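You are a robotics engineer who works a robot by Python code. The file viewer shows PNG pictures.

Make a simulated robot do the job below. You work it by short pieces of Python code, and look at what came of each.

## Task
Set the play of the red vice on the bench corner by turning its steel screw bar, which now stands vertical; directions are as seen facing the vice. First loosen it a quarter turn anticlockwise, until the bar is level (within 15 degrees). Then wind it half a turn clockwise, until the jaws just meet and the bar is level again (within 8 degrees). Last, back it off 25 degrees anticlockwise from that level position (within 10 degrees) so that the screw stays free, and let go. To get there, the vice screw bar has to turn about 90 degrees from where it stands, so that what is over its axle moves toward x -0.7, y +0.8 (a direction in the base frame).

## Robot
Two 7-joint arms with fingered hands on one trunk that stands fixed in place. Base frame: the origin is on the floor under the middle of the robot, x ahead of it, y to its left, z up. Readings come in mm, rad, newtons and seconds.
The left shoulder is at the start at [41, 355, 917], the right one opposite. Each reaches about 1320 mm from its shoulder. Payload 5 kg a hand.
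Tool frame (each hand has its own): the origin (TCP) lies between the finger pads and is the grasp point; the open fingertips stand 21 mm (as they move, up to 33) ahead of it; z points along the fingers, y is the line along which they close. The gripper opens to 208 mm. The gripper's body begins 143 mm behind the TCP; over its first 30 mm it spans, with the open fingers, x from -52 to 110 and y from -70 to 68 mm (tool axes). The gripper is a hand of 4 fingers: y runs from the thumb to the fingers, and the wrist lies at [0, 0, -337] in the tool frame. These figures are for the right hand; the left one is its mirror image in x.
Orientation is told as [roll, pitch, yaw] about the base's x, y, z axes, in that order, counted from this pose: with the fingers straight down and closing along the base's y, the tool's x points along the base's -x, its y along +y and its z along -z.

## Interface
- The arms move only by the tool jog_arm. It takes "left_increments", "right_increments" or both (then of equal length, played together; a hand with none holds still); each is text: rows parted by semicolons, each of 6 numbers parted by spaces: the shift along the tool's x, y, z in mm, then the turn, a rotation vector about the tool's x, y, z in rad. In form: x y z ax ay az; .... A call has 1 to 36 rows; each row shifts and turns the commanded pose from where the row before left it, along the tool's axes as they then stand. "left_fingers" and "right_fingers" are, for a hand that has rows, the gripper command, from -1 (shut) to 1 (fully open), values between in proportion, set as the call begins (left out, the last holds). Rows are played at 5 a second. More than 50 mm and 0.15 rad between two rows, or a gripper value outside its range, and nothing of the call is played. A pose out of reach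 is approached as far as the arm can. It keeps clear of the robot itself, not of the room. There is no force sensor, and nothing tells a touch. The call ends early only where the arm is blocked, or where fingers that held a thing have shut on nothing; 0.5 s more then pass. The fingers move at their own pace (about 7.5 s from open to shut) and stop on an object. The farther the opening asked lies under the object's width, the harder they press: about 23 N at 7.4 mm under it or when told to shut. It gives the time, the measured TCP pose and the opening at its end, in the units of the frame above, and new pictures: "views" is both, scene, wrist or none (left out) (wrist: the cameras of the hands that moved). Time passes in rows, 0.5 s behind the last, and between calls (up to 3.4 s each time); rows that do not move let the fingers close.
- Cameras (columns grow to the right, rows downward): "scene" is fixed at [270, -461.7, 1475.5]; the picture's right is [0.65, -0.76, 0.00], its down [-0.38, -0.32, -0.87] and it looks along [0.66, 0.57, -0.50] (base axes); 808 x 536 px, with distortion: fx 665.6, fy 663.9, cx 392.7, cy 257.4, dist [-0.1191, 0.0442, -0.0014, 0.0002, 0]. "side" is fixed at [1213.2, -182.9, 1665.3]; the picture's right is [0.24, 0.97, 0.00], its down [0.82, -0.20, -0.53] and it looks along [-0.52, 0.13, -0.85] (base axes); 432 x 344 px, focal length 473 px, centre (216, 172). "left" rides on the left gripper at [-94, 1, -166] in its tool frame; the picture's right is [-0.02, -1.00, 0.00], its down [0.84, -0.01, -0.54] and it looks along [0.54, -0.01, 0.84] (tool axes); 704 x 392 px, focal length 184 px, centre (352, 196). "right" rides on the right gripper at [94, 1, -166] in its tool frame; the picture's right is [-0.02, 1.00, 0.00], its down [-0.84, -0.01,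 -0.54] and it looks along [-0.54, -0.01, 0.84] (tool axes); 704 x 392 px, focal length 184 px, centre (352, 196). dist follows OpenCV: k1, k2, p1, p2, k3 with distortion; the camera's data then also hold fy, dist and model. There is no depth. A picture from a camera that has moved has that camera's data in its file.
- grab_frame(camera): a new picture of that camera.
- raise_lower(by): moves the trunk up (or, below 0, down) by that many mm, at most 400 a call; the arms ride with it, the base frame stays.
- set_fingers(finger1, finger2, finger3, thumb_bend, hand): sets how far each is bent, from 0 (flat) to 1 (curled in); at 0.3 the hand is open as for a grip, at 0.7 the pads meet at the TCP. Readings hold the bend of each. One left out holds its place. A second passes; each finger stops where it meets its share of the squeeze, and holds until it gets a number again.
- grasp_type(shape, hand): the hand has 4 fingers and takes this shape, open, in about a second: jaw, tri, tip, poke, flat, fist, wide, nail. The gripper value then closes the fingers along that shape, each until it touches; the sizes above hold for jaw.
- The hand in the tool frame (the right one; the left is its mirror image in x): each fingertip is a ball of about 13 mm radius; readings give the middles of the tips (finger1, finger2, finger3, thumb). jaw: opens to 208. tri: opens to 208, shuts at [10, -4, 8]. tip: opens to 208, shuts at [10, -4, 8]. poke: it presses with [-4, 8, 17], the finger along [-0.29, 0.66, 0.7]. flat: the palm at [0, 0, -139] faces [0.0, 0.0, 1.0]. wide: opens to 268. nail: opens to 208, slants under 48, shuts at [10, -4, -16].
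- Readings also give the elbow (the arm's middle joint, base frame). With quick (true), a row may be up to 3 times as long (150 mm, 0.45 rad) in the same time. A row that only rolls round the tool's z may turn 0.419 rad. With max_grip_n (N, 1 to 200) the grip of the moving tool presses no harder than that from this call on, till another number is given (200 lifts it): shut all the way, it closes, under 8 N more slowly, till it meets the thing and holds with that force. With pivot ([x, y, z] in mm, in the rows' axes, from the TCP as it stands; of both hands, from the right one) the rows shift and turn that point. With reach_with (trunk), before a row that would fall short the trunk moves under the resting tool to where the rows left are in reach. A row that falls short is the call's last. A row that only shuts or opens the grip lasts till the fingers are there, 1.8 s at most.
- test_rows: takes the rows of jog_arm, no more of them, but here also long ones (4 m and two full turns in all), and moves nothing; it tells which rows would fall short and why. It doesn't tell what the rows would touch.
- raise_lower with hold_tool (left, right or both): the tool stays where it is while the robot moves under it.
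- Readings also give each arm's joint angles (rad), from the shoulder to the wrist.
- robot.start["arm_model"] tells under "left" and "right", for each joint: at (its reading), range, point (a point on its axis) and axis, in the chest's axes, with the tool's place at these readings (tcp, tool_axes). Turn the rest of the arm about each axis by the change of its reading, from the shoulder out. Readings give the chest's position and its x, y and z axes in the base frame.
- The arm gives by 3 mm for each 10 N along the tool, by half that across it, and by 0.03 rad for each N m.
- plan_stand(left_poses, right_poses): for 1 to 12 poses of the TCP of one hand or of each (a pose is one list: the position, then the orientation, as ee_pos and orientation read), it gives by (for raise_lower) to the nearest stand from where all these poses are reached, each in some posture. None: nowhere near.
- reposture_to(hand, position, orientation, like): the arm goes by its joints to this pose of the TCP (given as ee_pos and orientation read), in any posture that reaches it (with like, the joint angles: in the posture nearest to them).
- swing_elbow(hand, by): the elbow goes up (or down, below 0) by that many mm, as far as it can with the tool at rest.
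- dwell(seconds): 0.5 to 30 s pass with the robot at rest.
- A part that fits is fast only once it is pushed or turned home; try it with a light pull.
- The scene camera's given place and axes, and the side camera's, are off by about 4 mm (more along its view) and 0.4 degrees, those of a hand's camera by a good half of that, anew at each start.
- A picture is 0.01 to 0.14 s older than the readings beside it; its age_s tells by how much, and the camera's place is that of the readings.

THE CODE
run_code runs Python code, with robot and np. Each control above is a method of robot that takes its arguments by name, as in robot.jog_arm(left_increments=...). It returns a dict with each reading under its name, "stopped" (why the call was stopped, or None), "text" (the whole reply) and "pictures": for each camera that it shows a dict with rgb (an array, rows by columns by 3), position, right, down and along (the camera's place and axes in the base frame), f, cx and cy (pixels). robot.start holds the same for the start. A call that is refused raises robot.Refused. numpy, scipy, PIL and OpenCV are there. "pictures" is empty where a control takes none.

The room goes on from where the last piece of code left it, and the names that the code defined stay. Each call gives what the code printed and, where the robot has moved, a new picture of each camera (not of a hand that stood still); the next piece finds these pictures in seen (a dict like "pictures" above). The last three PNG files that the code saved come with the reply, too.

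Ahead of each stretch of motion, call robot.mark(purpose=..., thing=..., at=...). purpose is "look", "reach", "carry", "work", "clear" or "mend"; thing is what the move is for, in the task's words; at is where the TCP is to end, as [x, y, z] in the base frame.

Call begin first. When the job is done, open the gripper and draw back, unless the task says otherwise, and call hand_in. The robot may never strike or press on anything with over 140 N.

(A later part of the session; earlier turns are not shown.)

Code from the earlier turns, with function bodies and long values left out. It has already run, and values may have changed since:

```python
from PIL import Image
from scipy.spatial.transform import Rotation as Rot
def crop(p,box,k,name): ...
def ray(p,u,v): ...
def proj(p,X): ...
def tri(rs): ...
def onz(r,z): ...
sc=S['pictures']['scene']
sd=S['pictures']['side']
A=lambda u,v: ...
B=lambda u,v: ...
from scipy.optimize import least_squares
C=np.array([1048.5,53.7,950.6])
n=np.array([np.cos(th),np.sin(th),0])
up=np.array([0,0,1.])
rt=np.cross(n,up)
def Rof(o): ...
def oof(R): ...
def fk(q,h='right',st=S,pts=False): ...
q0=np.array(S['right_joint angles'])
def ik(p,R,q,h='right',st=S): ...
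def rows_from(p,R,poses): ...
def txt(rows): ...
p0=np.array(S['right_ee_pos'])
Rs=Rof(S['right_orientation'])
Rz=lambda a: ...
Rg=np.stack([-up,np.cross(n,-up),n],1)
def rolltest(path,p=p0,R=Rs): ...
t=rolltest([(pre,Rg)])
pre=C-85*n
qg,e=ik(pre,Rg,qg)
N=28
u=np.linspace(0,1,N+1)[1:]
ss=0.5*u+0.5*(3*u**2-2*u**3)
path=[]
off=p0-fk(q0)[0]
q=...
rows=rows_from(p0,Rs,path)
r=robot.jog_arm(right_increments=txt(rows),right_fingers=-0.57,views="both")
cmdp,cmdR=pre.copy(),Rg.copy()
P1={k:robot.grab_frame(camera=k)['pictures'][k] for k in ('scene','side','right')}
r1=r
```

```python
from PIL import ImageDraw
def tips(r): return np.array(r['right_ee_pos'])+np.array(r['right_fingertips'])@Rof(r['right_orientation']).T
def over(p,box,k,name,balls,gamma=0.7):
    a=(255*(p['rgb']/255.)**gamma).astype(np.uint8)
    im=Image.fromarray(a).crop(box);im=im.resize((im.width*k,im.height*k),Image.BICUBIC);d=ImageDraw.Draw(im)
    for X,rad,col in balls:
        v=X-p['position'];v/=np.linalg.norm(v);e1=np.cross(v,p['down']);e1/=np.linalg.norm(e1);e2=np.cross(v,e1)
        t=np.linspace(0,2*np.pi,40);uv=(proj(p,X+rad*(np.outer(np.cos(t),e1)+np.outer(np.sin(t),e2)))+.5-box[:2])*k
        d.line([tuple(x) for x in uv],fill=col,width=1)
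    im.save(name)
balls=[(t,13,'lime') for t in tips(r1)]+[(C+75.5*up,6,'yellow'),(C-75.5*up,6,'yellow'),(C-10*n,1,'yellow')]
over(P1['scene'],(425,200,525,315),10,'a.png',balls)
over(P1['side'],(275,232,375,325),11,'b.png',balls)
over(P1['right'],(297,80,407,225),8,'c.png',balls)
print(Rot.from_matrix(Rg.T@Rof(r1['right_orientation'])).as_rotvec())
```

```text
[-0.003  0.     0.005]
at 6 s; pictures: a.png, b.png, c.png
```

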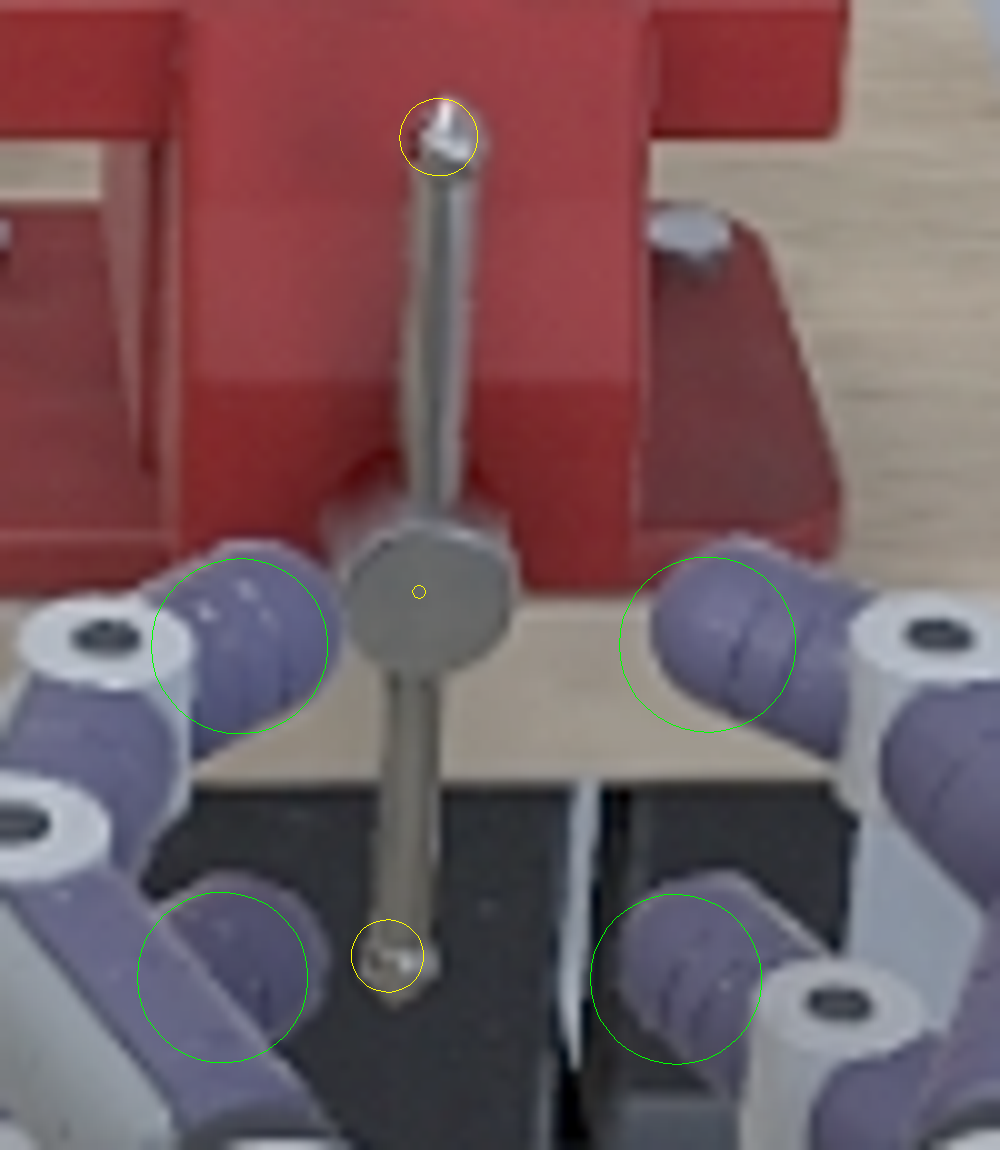

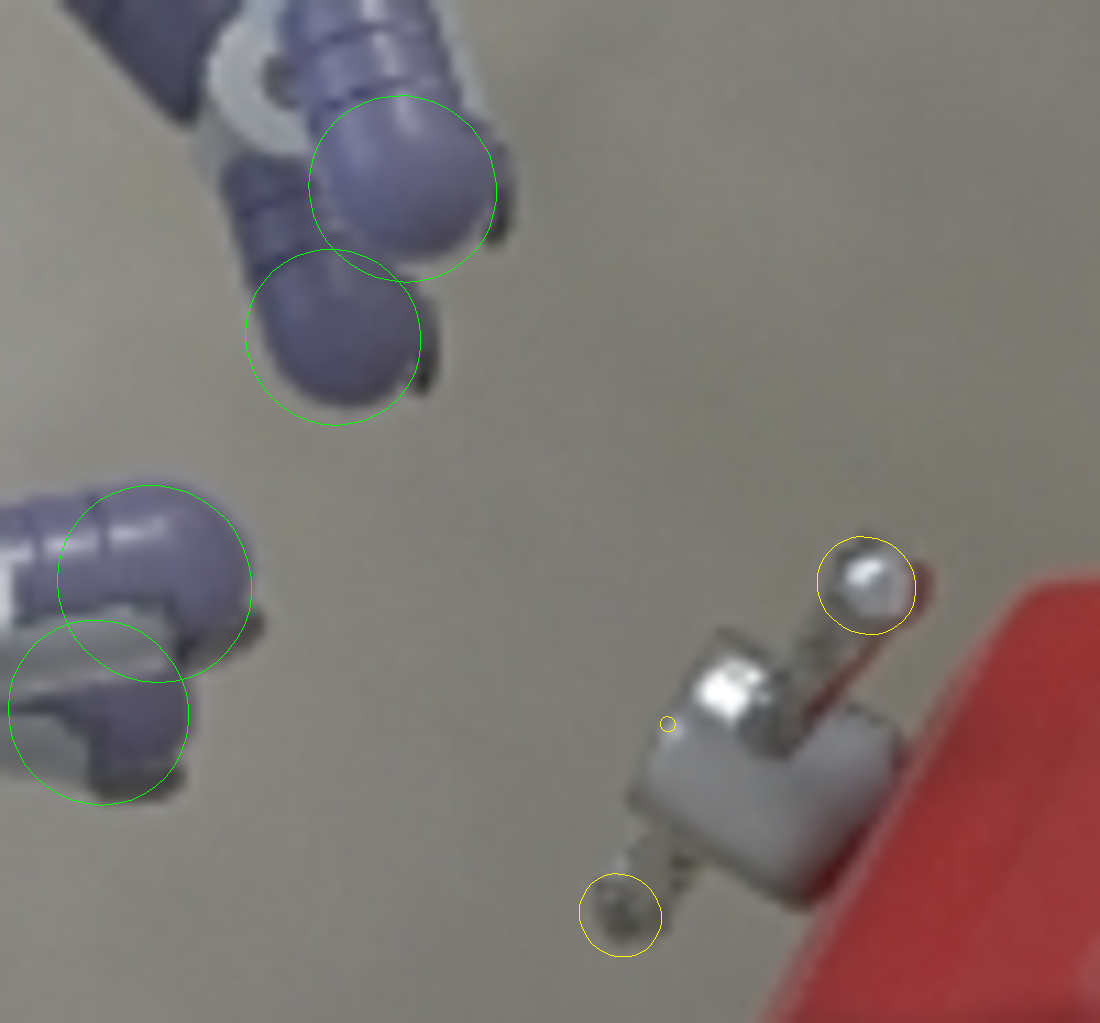

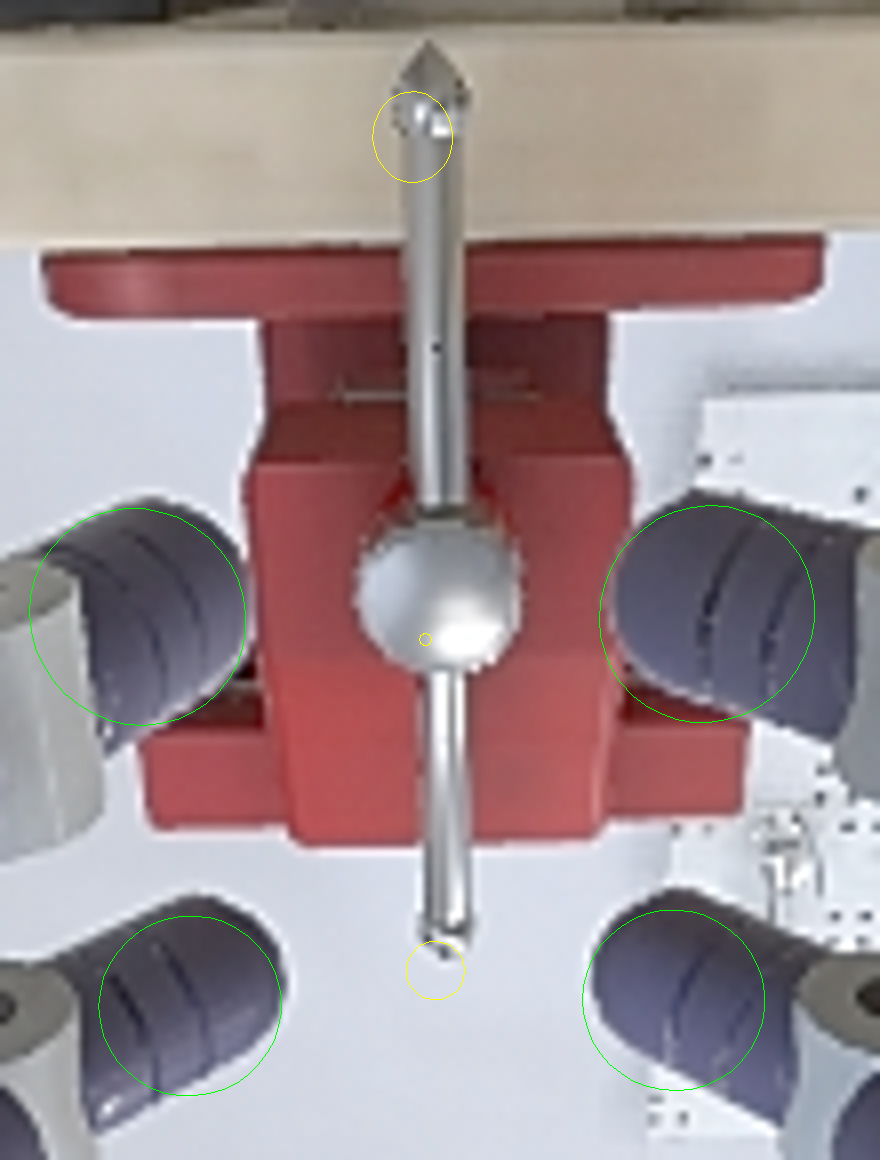

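```python
T=tips(r1)  # f1 (low,left), f2 (up,left), f3 (up,right), thumb (low,right)
obs={'scene':((425,200),10,{0:(243,956),1:(257,625),2:(735,620),3:(702,957),'top':(448,140),'bot':(398,961),'hub':(428,598)}),
     'side':((275,232),11,{0:(341,325),1:(408,172),2:(158,578),3:(104,708),'top':(876,582),'bot':(630,903),'hub':(675,716)}),
     'right':((297,80),8,{0:(718,603),1:(679,978),2:(198,985),3:(143,607),'top':(446,928),'bot':(431,100),'hub':(438,597)})}
def adj(p,x):
    q=dict(p);R=Rot.from_rotvec(x[3:6]).as_matrix();q['position']=p['position']+x[:3]
    for k in('right','down','along'):q[k]=R@p[k]
    return q
def res(x):
    out=[];c=x[:3];L=x[3];h=x[4];u=Rot.from_rotvec(n*x[5]).apply(up)
    for i,(k,(o,s,d)) in enumerate(obs.items()):
        y=x[6+6*i:12+6*i];p=adj(P1[k],y);f=0.6 if k=='right' else 1
        out+=list(y[:3]/(3*f))+list(y[3:]/(0.005*f))
        for j,uv in d.items():
            X=T[j] if isinstance(j,int) else {'top':c+L*u,'bot':c-L*u,'hub':c-h*n}[j]
            out+=list((proj(p,X)[0]-(np.array(uv)/s+o-.5))/0.4)
    return np.array(out)
s=least_squares(res,np.r_[C,75,10,0,np.zeros(18)],x_scale='jac');print(s.x,s.cost);print(np.sqrt(np.diag(np.linalg.inv(s.jac.T@s.jac)))[:6])
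cal={k:s.x[6+6*i:12+6*i] for i,k in enumerate(obs)}
C2=s.x[:3];print((C2-C)@np.array([n,rt,up]).T)
sc2=adj(sc,cal['scene']);sd2=adj(sd,cal['side']);w2=adj(P1['right'],cal['right'])
d=onz(ray(sc2,520,260),900)-onz(ray(sc2,0,262),900);print(np.degrees(np.arctan2(d[1],d[0]))+90)
B2=lambda u,v: ray(sd2,312+u/8-.5,244+v/8-.5)
d=onz(B2(630,795),900)-onz(B2(902,240),900);print(np.degrees(np.arctan2(d[1],d[0]))+90)
print('body face',(onz(B2(450,335),968)-C2)@n,(onz(B2(243,685),968)-C2)@n)
```

```text
[1047.924   55.408  945.721   74.52    10.394    0.002    1.423    1.497   -3.98     0.002    0.003    0.001   -0.745   -0.092   -2.226   -0.001
   -0.001   -0.002   -1.067   -2.207    0.571    0.002   -0.002    0.   ] 20.192086154659815
[0.423 0.387 0.368 0.353 0.613 0.004]
[ 0.693 -1.664 -4.879]
40.99563319386405
40.92061912238608
body face 20.403506172926402 17.72962496469479
at 6 s; pictures: none, as the robot has not moved
```

```python
C=C2.copy();th=np.radians(41.0);n=np.array([np.cos(th),np.sin(th),0]);rt=np.cross(n,up)
Rg=np.stack([-up,np.cross(n,-up),n],1)
def go(p,R,N,ease=True,**kw):
    global cmdp,cmdR
    u=np.linspace(0,1,N+1)[1:];ss=0.4*u+0.6*(3*u**2-2*u**3) if ease else u
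    rv=Rot.from_matrix(cmdR.T@R).as_rotvec()
    rows=rows_from(cmdp,cmdR,[(cmdp+(p-cmdp)*s,cmdR@Rot.from_rotvec(rv*s).as_matrix()) for s in ss])
    r=robot.jog_arm(right_increments=txt(rows),**kw);cmdp,cmdR=p.copy(),R.copy();rep(r);return r
def rep(r):
    print('t',r['time'],'stopped',r['stopped'],'tcp(n,rt,up)',(np.array(r['right_ee_pos'])-C)@np.array([n,rt,up]).T,'rot',np.degrees(Rot.from_matrix(Rg.T@Rof(r['right_orientation'])).as_rotvec()))
    print(' w',r['right_width'],r['right_fingertips'],r['right_joint angles'])
def snap(): return {k:robot.grab_frame(camera=k)['pictures'][k] for k in ('scene','side','right')}
Rw1=Rof(r1['right_orientation'])
def calp(P,r):
    D=Rof(r['right_orientation'])@Rw1.T
    return {'scene':adj(P['scene'],cal['scene']),'side':adj(P['side'],cal['side']),'right':adj(P['right'],np.r_[D@cal['right'][:3],D@cal['right'][3:]])}
def show(P,r,deg):
    Q=calp(P,r);u=Rot.from_rotvec(n*np.radians(deg)).apply(up)
    balls=[(t,12.5,'lime') for t in tips(r)]+[(C+74.5*u,6,'yellow'),(C-74.5*u,6,'yellow'),(C-10.4*n,1,'yellow')]
    over(Q['scene'],(400,175,540,315),7,'a.png',balls)
    over(Q['side'],(292,234,432,344),8,'b.png',balls)
    over(Q['right'],(262,85,442,245),6,'c.png',balls)
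    return Q
G=C-7.5*n
robot.mark(purpose="reach",thing="vice screw bar",at=list(G))
r2=go(G,Rg,10,right_fingers=-0.74)
P2=snap();Q2=show(P2,r2,0)
```

```text
t 8.6 stopped None tcp(n,rt,up) [-8.993 -1.58   0.379] rot [-0.081  0.15  -0.058]
 w 27.6 [[28.7, 25.8, 8.0], [-29.7, 25.6, 8.2], [-28.9, -25.5, 7.9], [28.1, -25.5, 7.8]] [2.049, 0.379, -2.115, 1.494, -0.543, -0.398, 0.998]
at 9 s; pictures: scene, right, side, a.png, b.png, c.png
```

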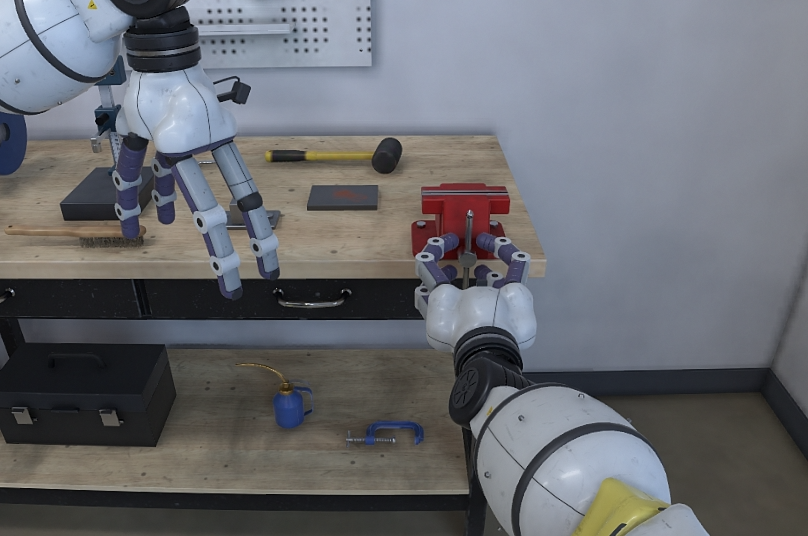

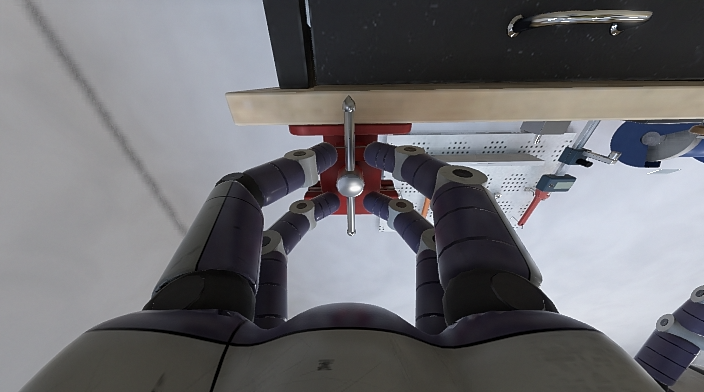

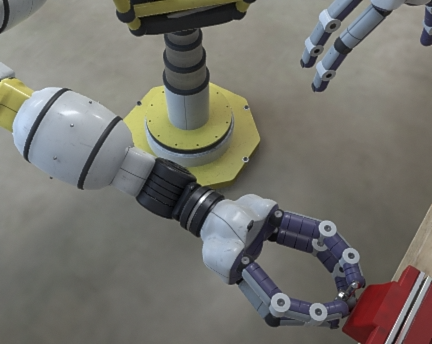

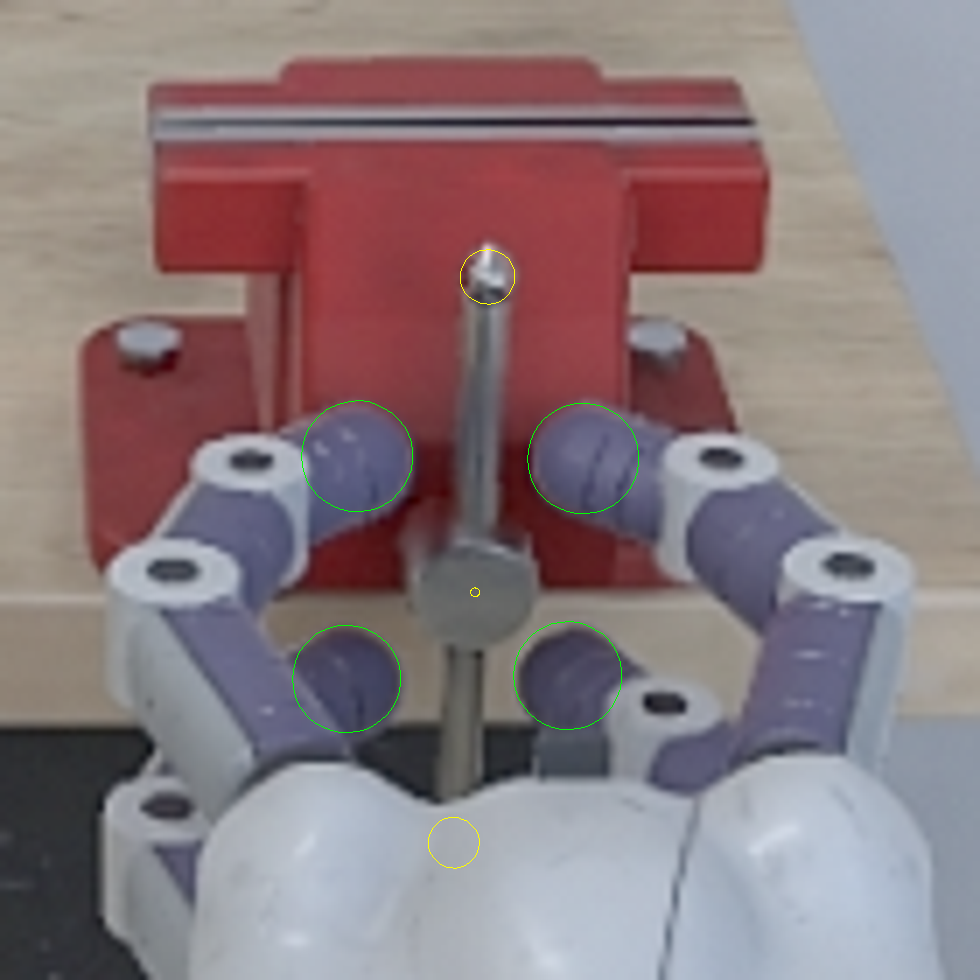

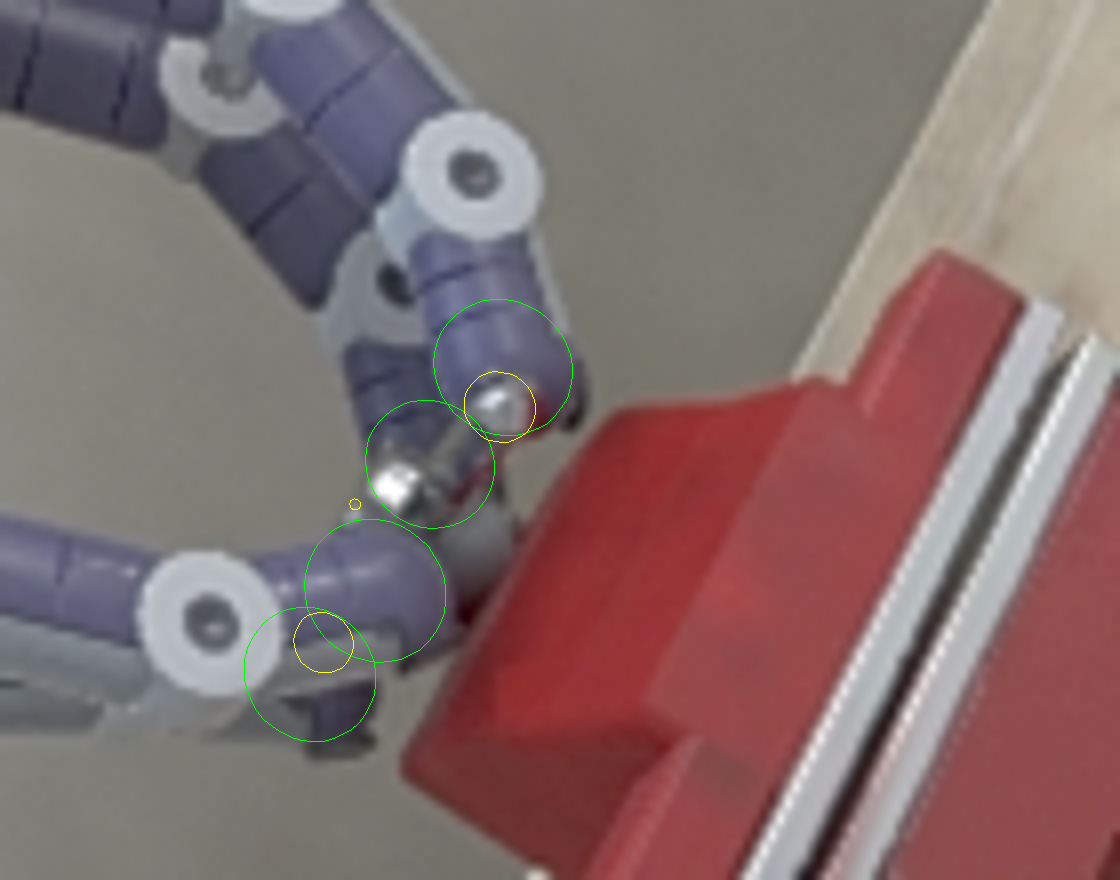

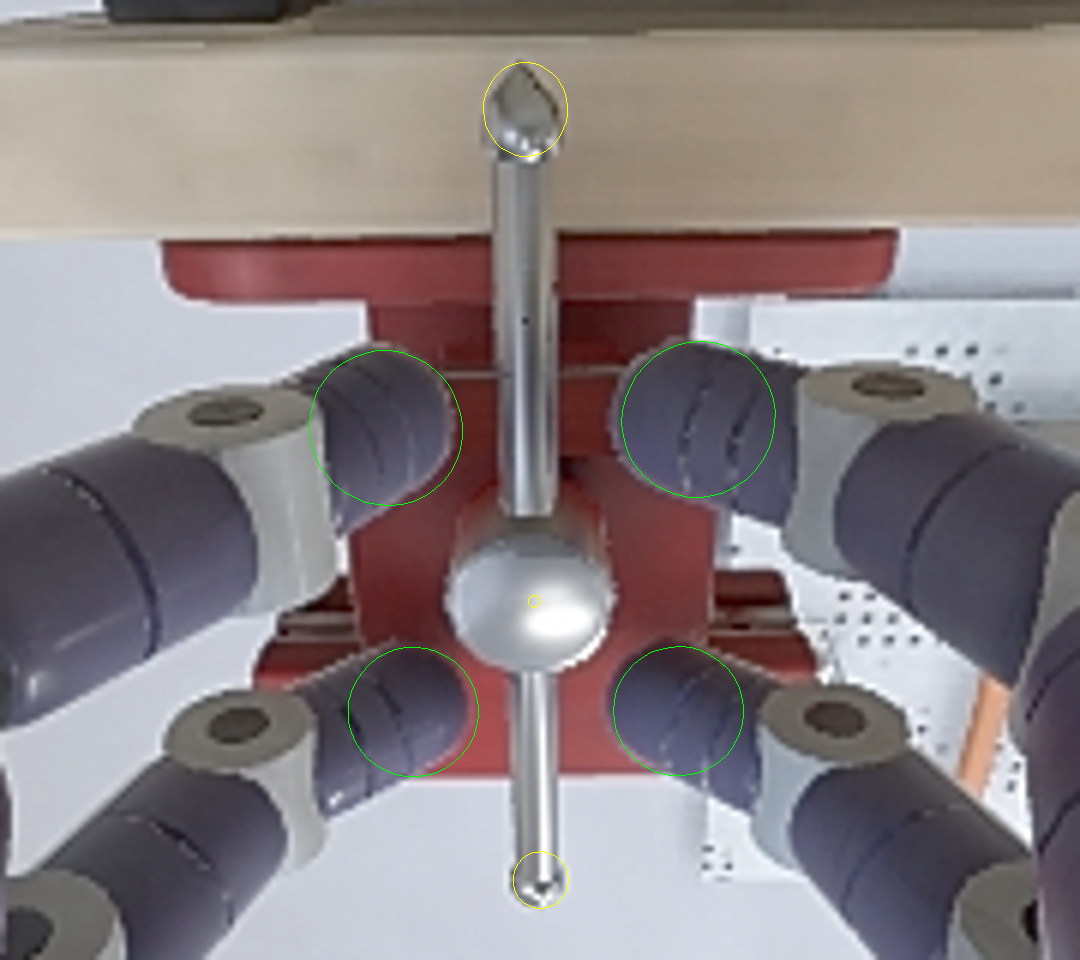

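```python
G=C-6.5*n+1.0*rt
robot.mark(purpose="reach",thing="vice screw bar",at=list(G))
r3=go(G,Rg,6,right_fingers=-1)
P3=snap();Q3=show(P3,r3,0)
print(robot.test_rows(right_increments="0 0 0 0 0 -1.6; 0 0 0 0 0 1.6; 0 0 0 0 0 1.8")['text'])
```

```text
t 11.1 stopped None tcp(n,rt,up) [-6.687 -1.032 -0.421] rot [-0.253  0.148 -0.06 ]
 w 7.9 [[29.2, 13.7, 7.2], [-29.2, 14.2, 6.4], [-28.7, -16.3, 7.6], [28.4, -14.8, 6.9]] [2.047, 0.377, -2.115, 1.492, -0.541, -0.396, 0.998]
every row is in reach
right fingertips at the last pose, as now bent (base frame): [[1031.0, 74.0, 966.0], [1068.0, 32.0, 953.0], [1065.0, 38.0, 923.0], [1027.0, 79.0, 938.0]]
at 11 s; pictures: scene, right, side, a.png, b.png, c.png
```

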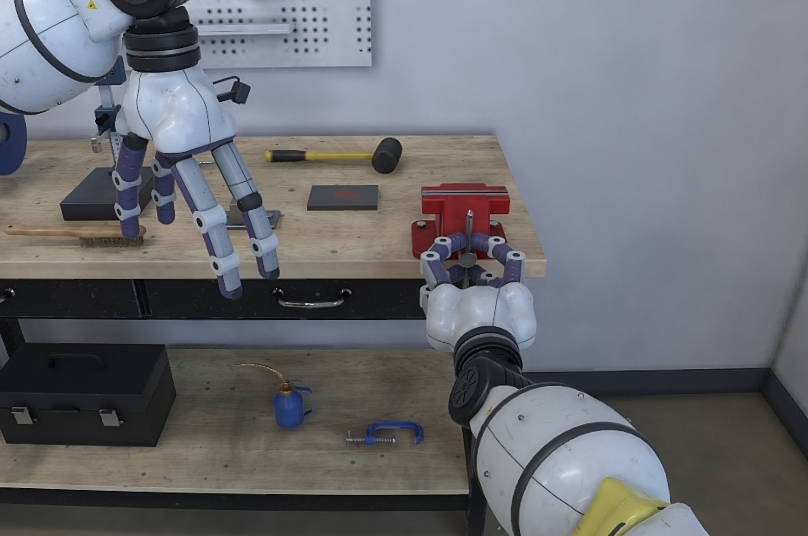

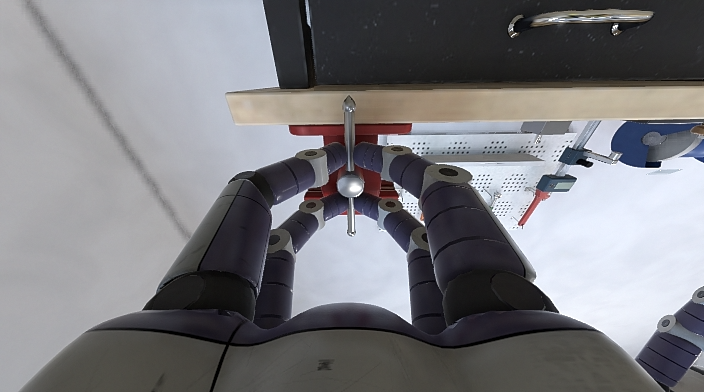

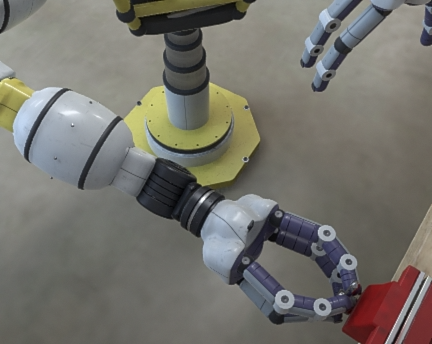

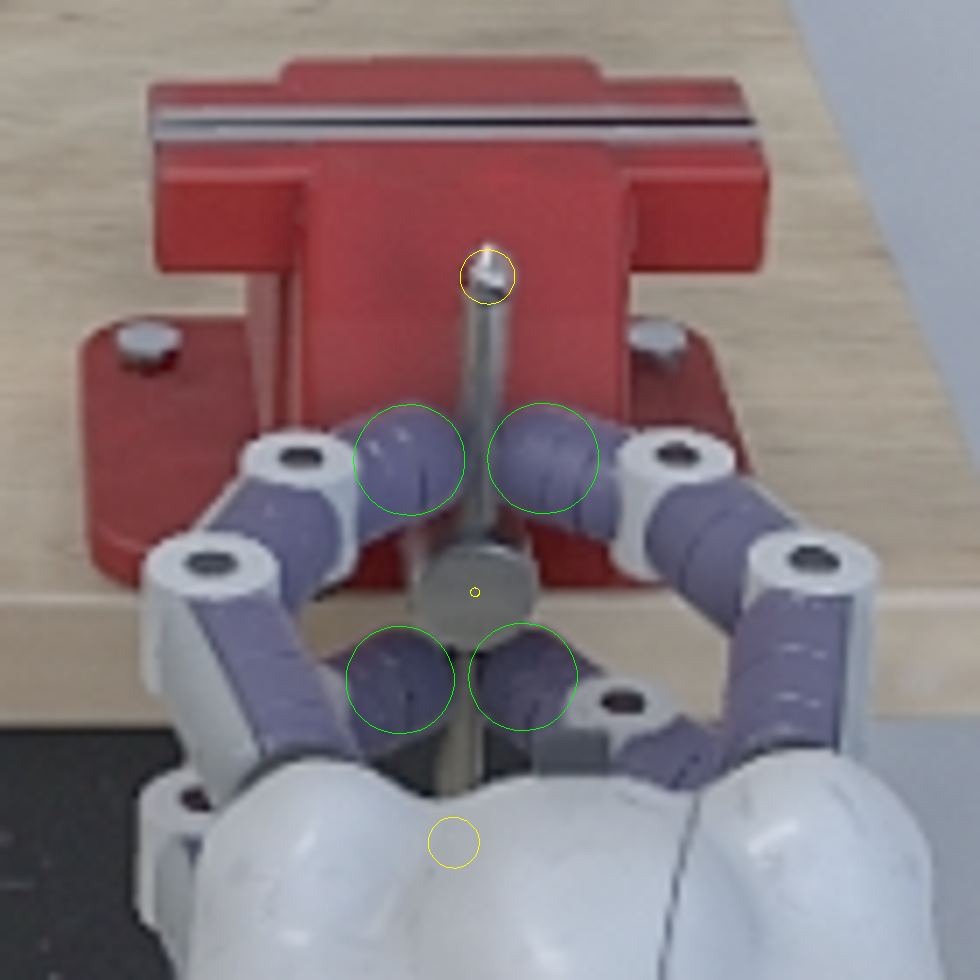

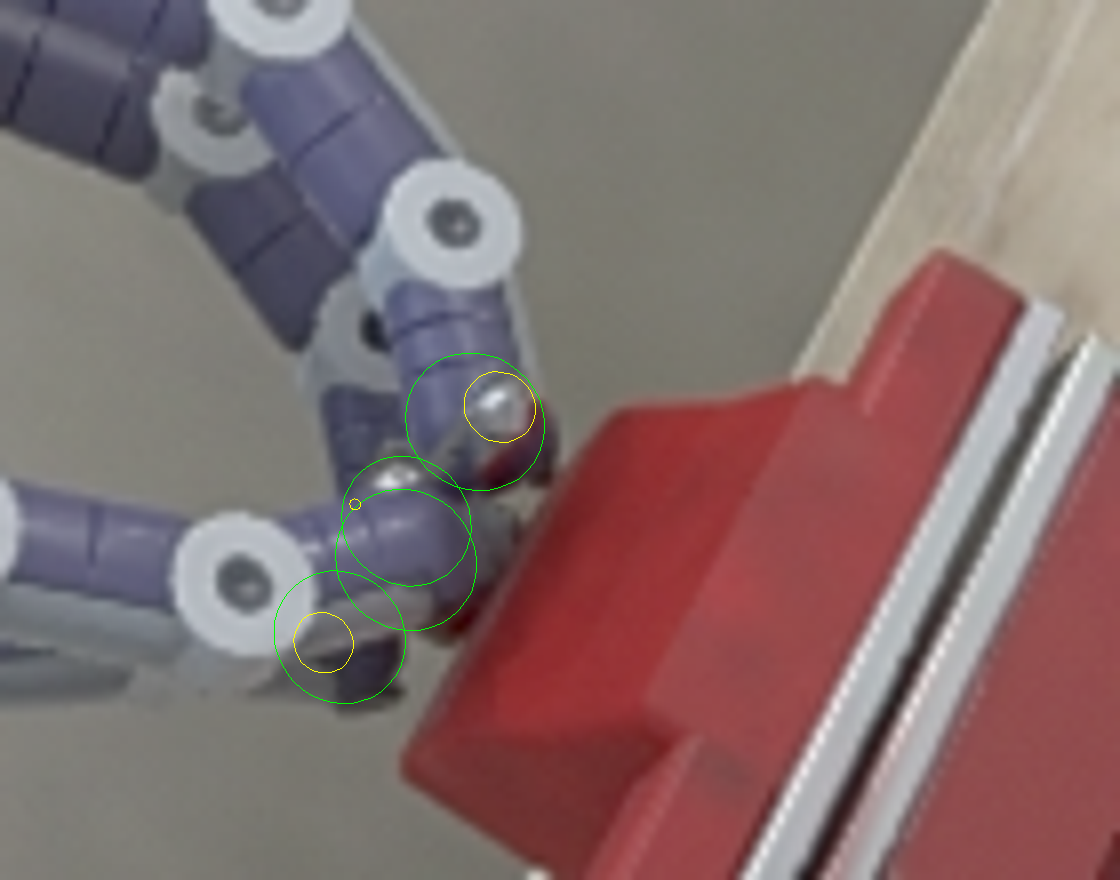

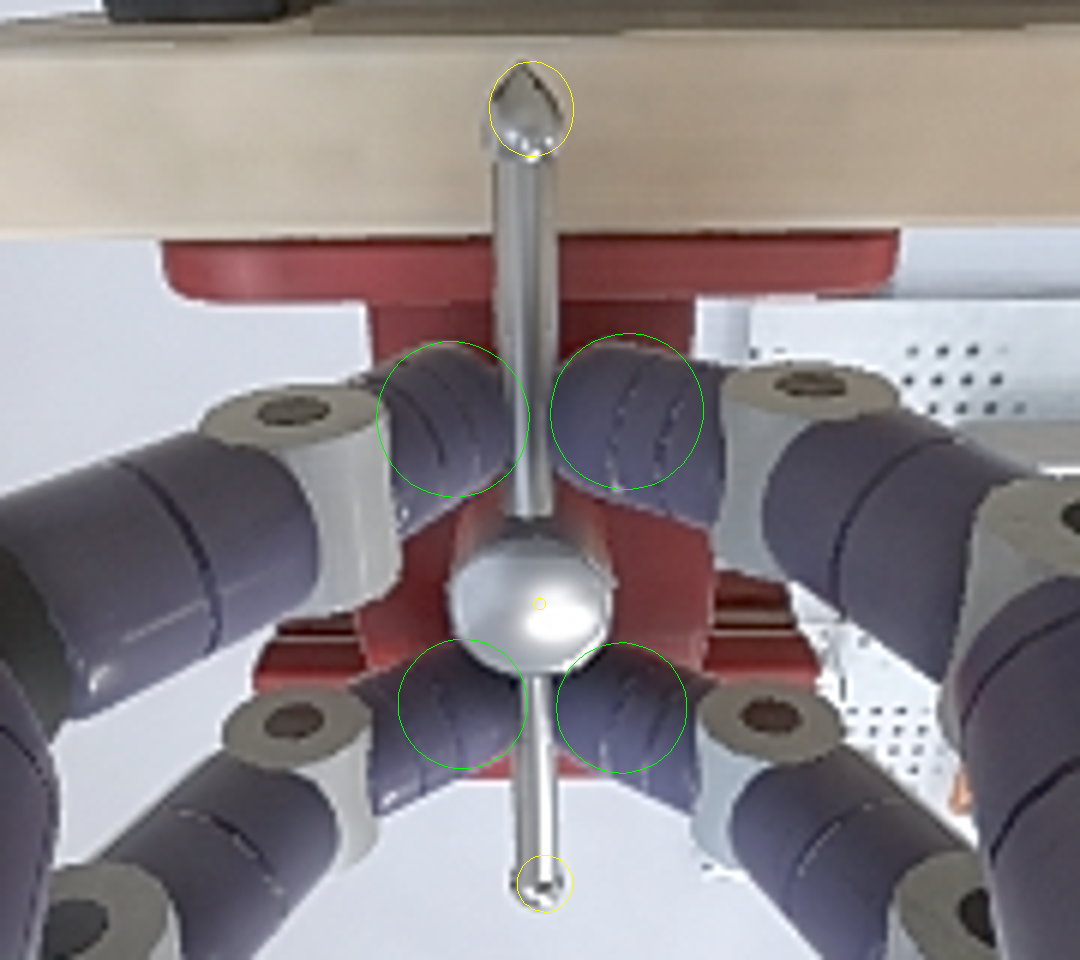

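```python
G=C-6.5*n+0.5*rt
robot.mark(purpose="work",thing="vice screw bar: loosen a quarter turn anticlockwise",at=list(G))
r4=go(G,Rg@Rz(np.radians(-35)),8,ease=False)
P4=snap();Q4=show(P4,r4,-35)
```

```text
t 13.1 stopped None tcp(n,rt,up) [-7.996 -1.508 -0.521] rot [ -0.245   0.021 -34.881]
 w 7.2 [[29.2, 13.7, 7.2], [-28.3, 13.8, 6.8], [-28.7, -16.3, 7.6], [30.0, -14.9, 6.4]] [2.119, 0.332, -2.234, 1.494, -0.614, -0.449, 0.569]
at 13 s; pictures: scene, right, side, a.png, b.png, c.png
```

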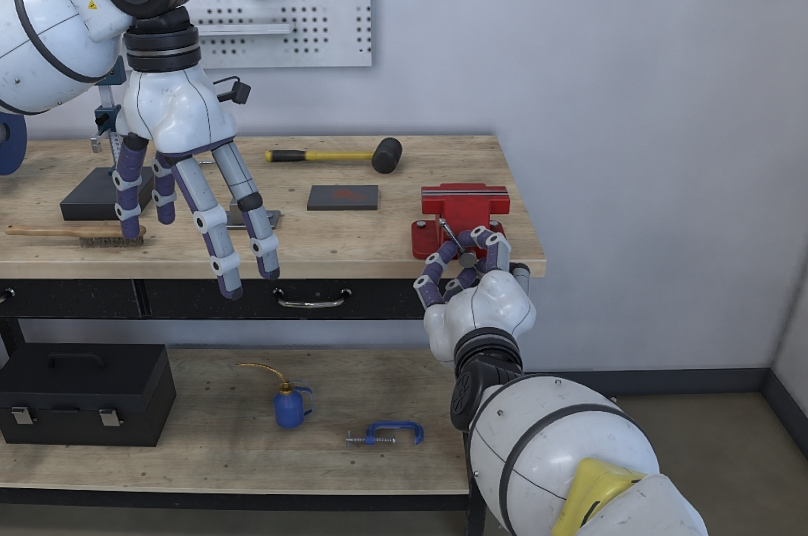

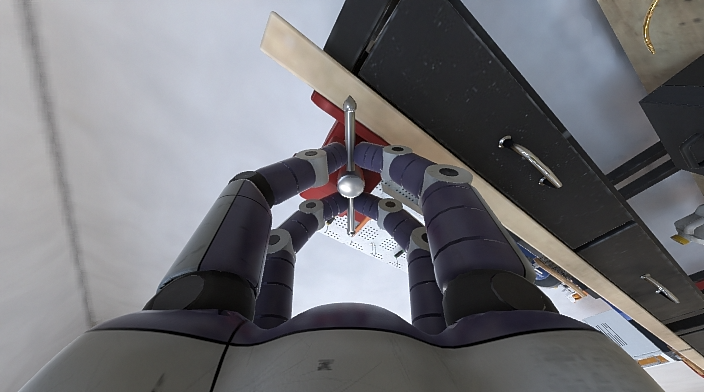

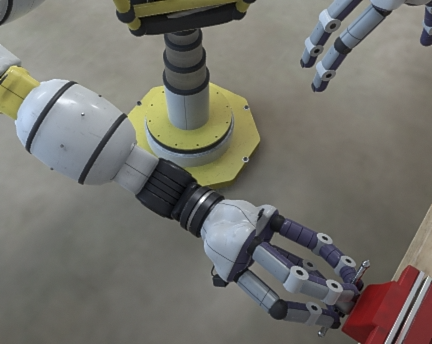

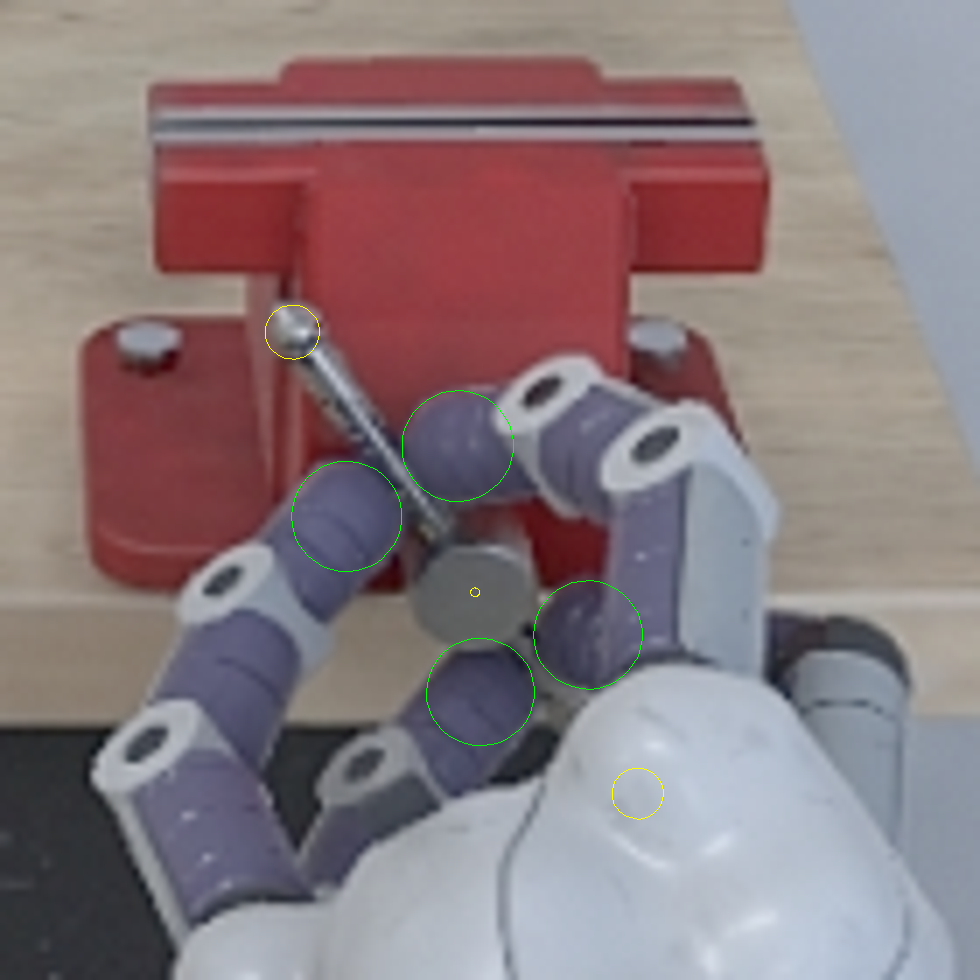

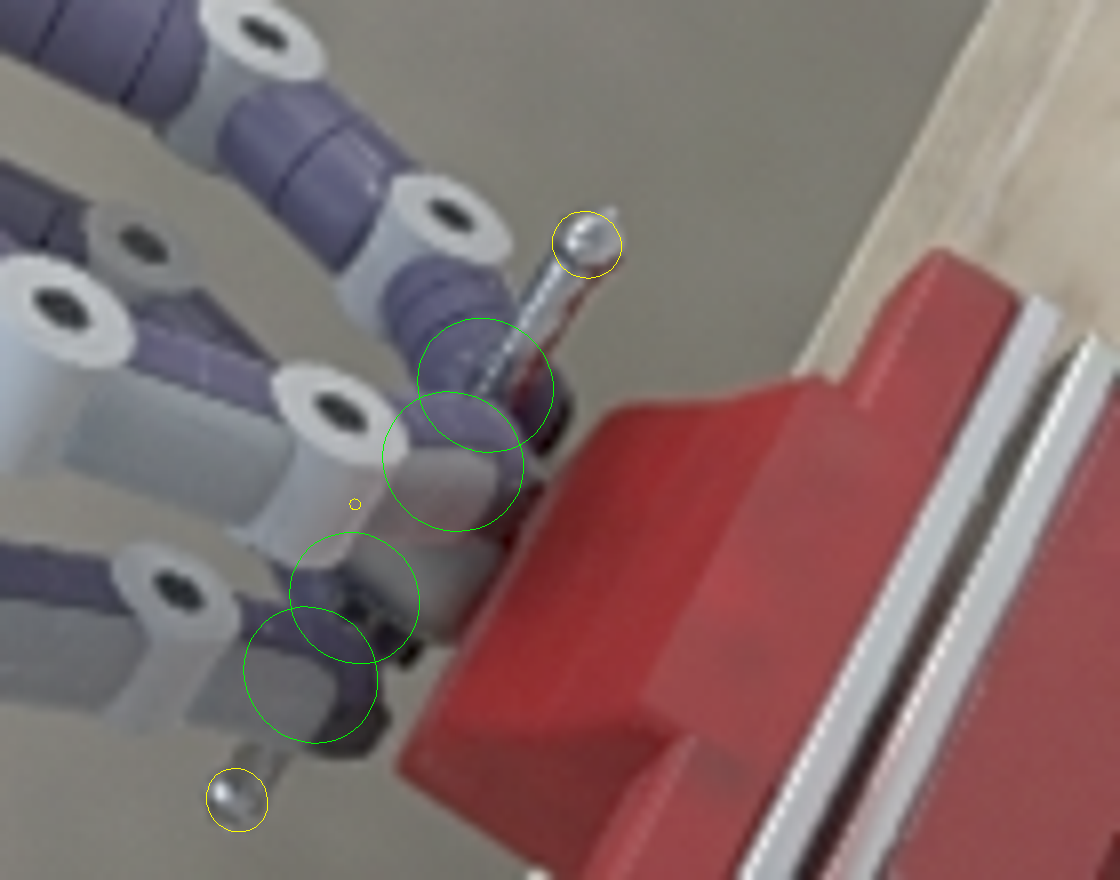

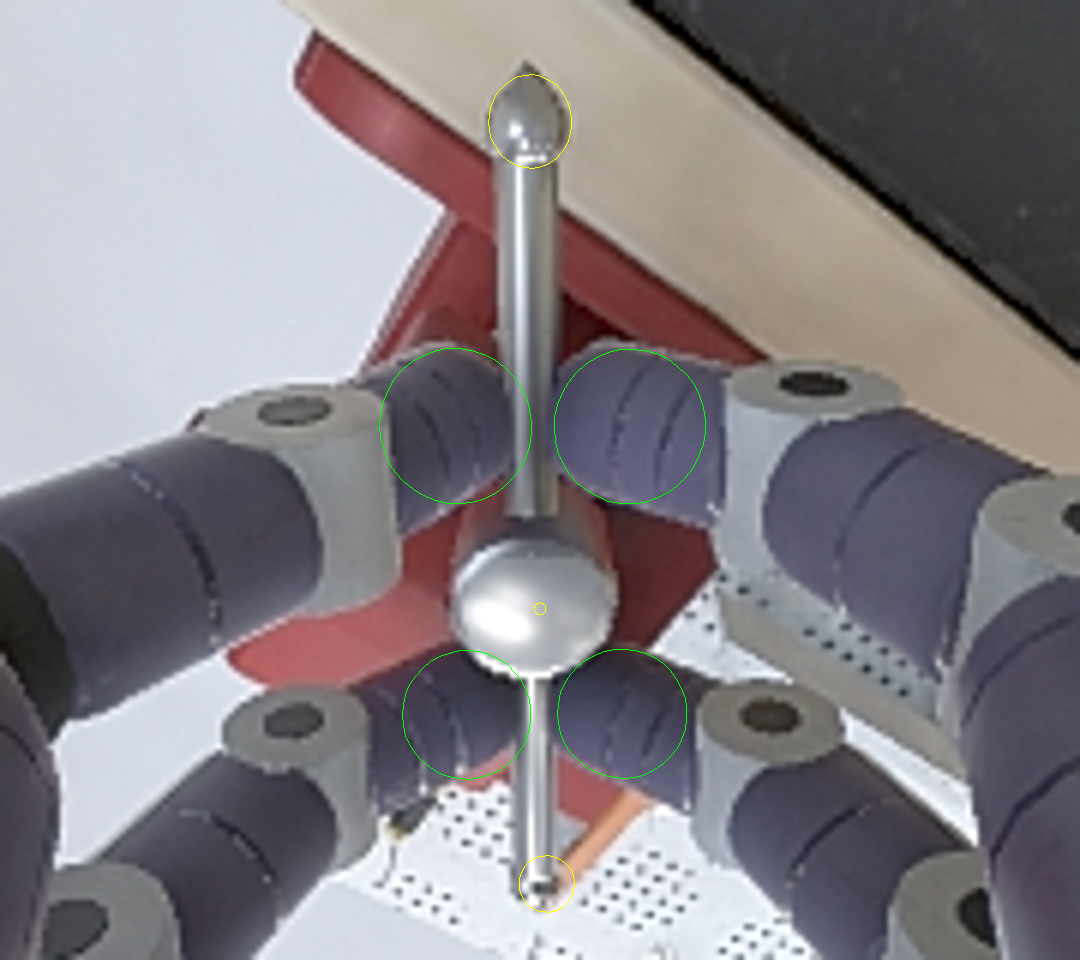

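```python
r5=go(G,Rg@Rz(np.radians(-90.5)),11)
P5=snap();Q5=show(P5,r5,-90)
```

```text
t 15.8 stopped None tcp(n,rt,up) [-9.111 -0.225 -0.321] rot [  0.071   0.235 -90.63 ]
 w 7.2 [[29.2, 13.7, 7.2], [-28.3, 13.8, 6.8], [-28.7, -16.3, 7.6], [30.0, -14.9, 6.4]] [2.115, 0.335, -2.231, 1.497, -0.602, -0.452, -0.422]
at 16 s; pictures: scene, right, side, a.png, b.png, c.png
```

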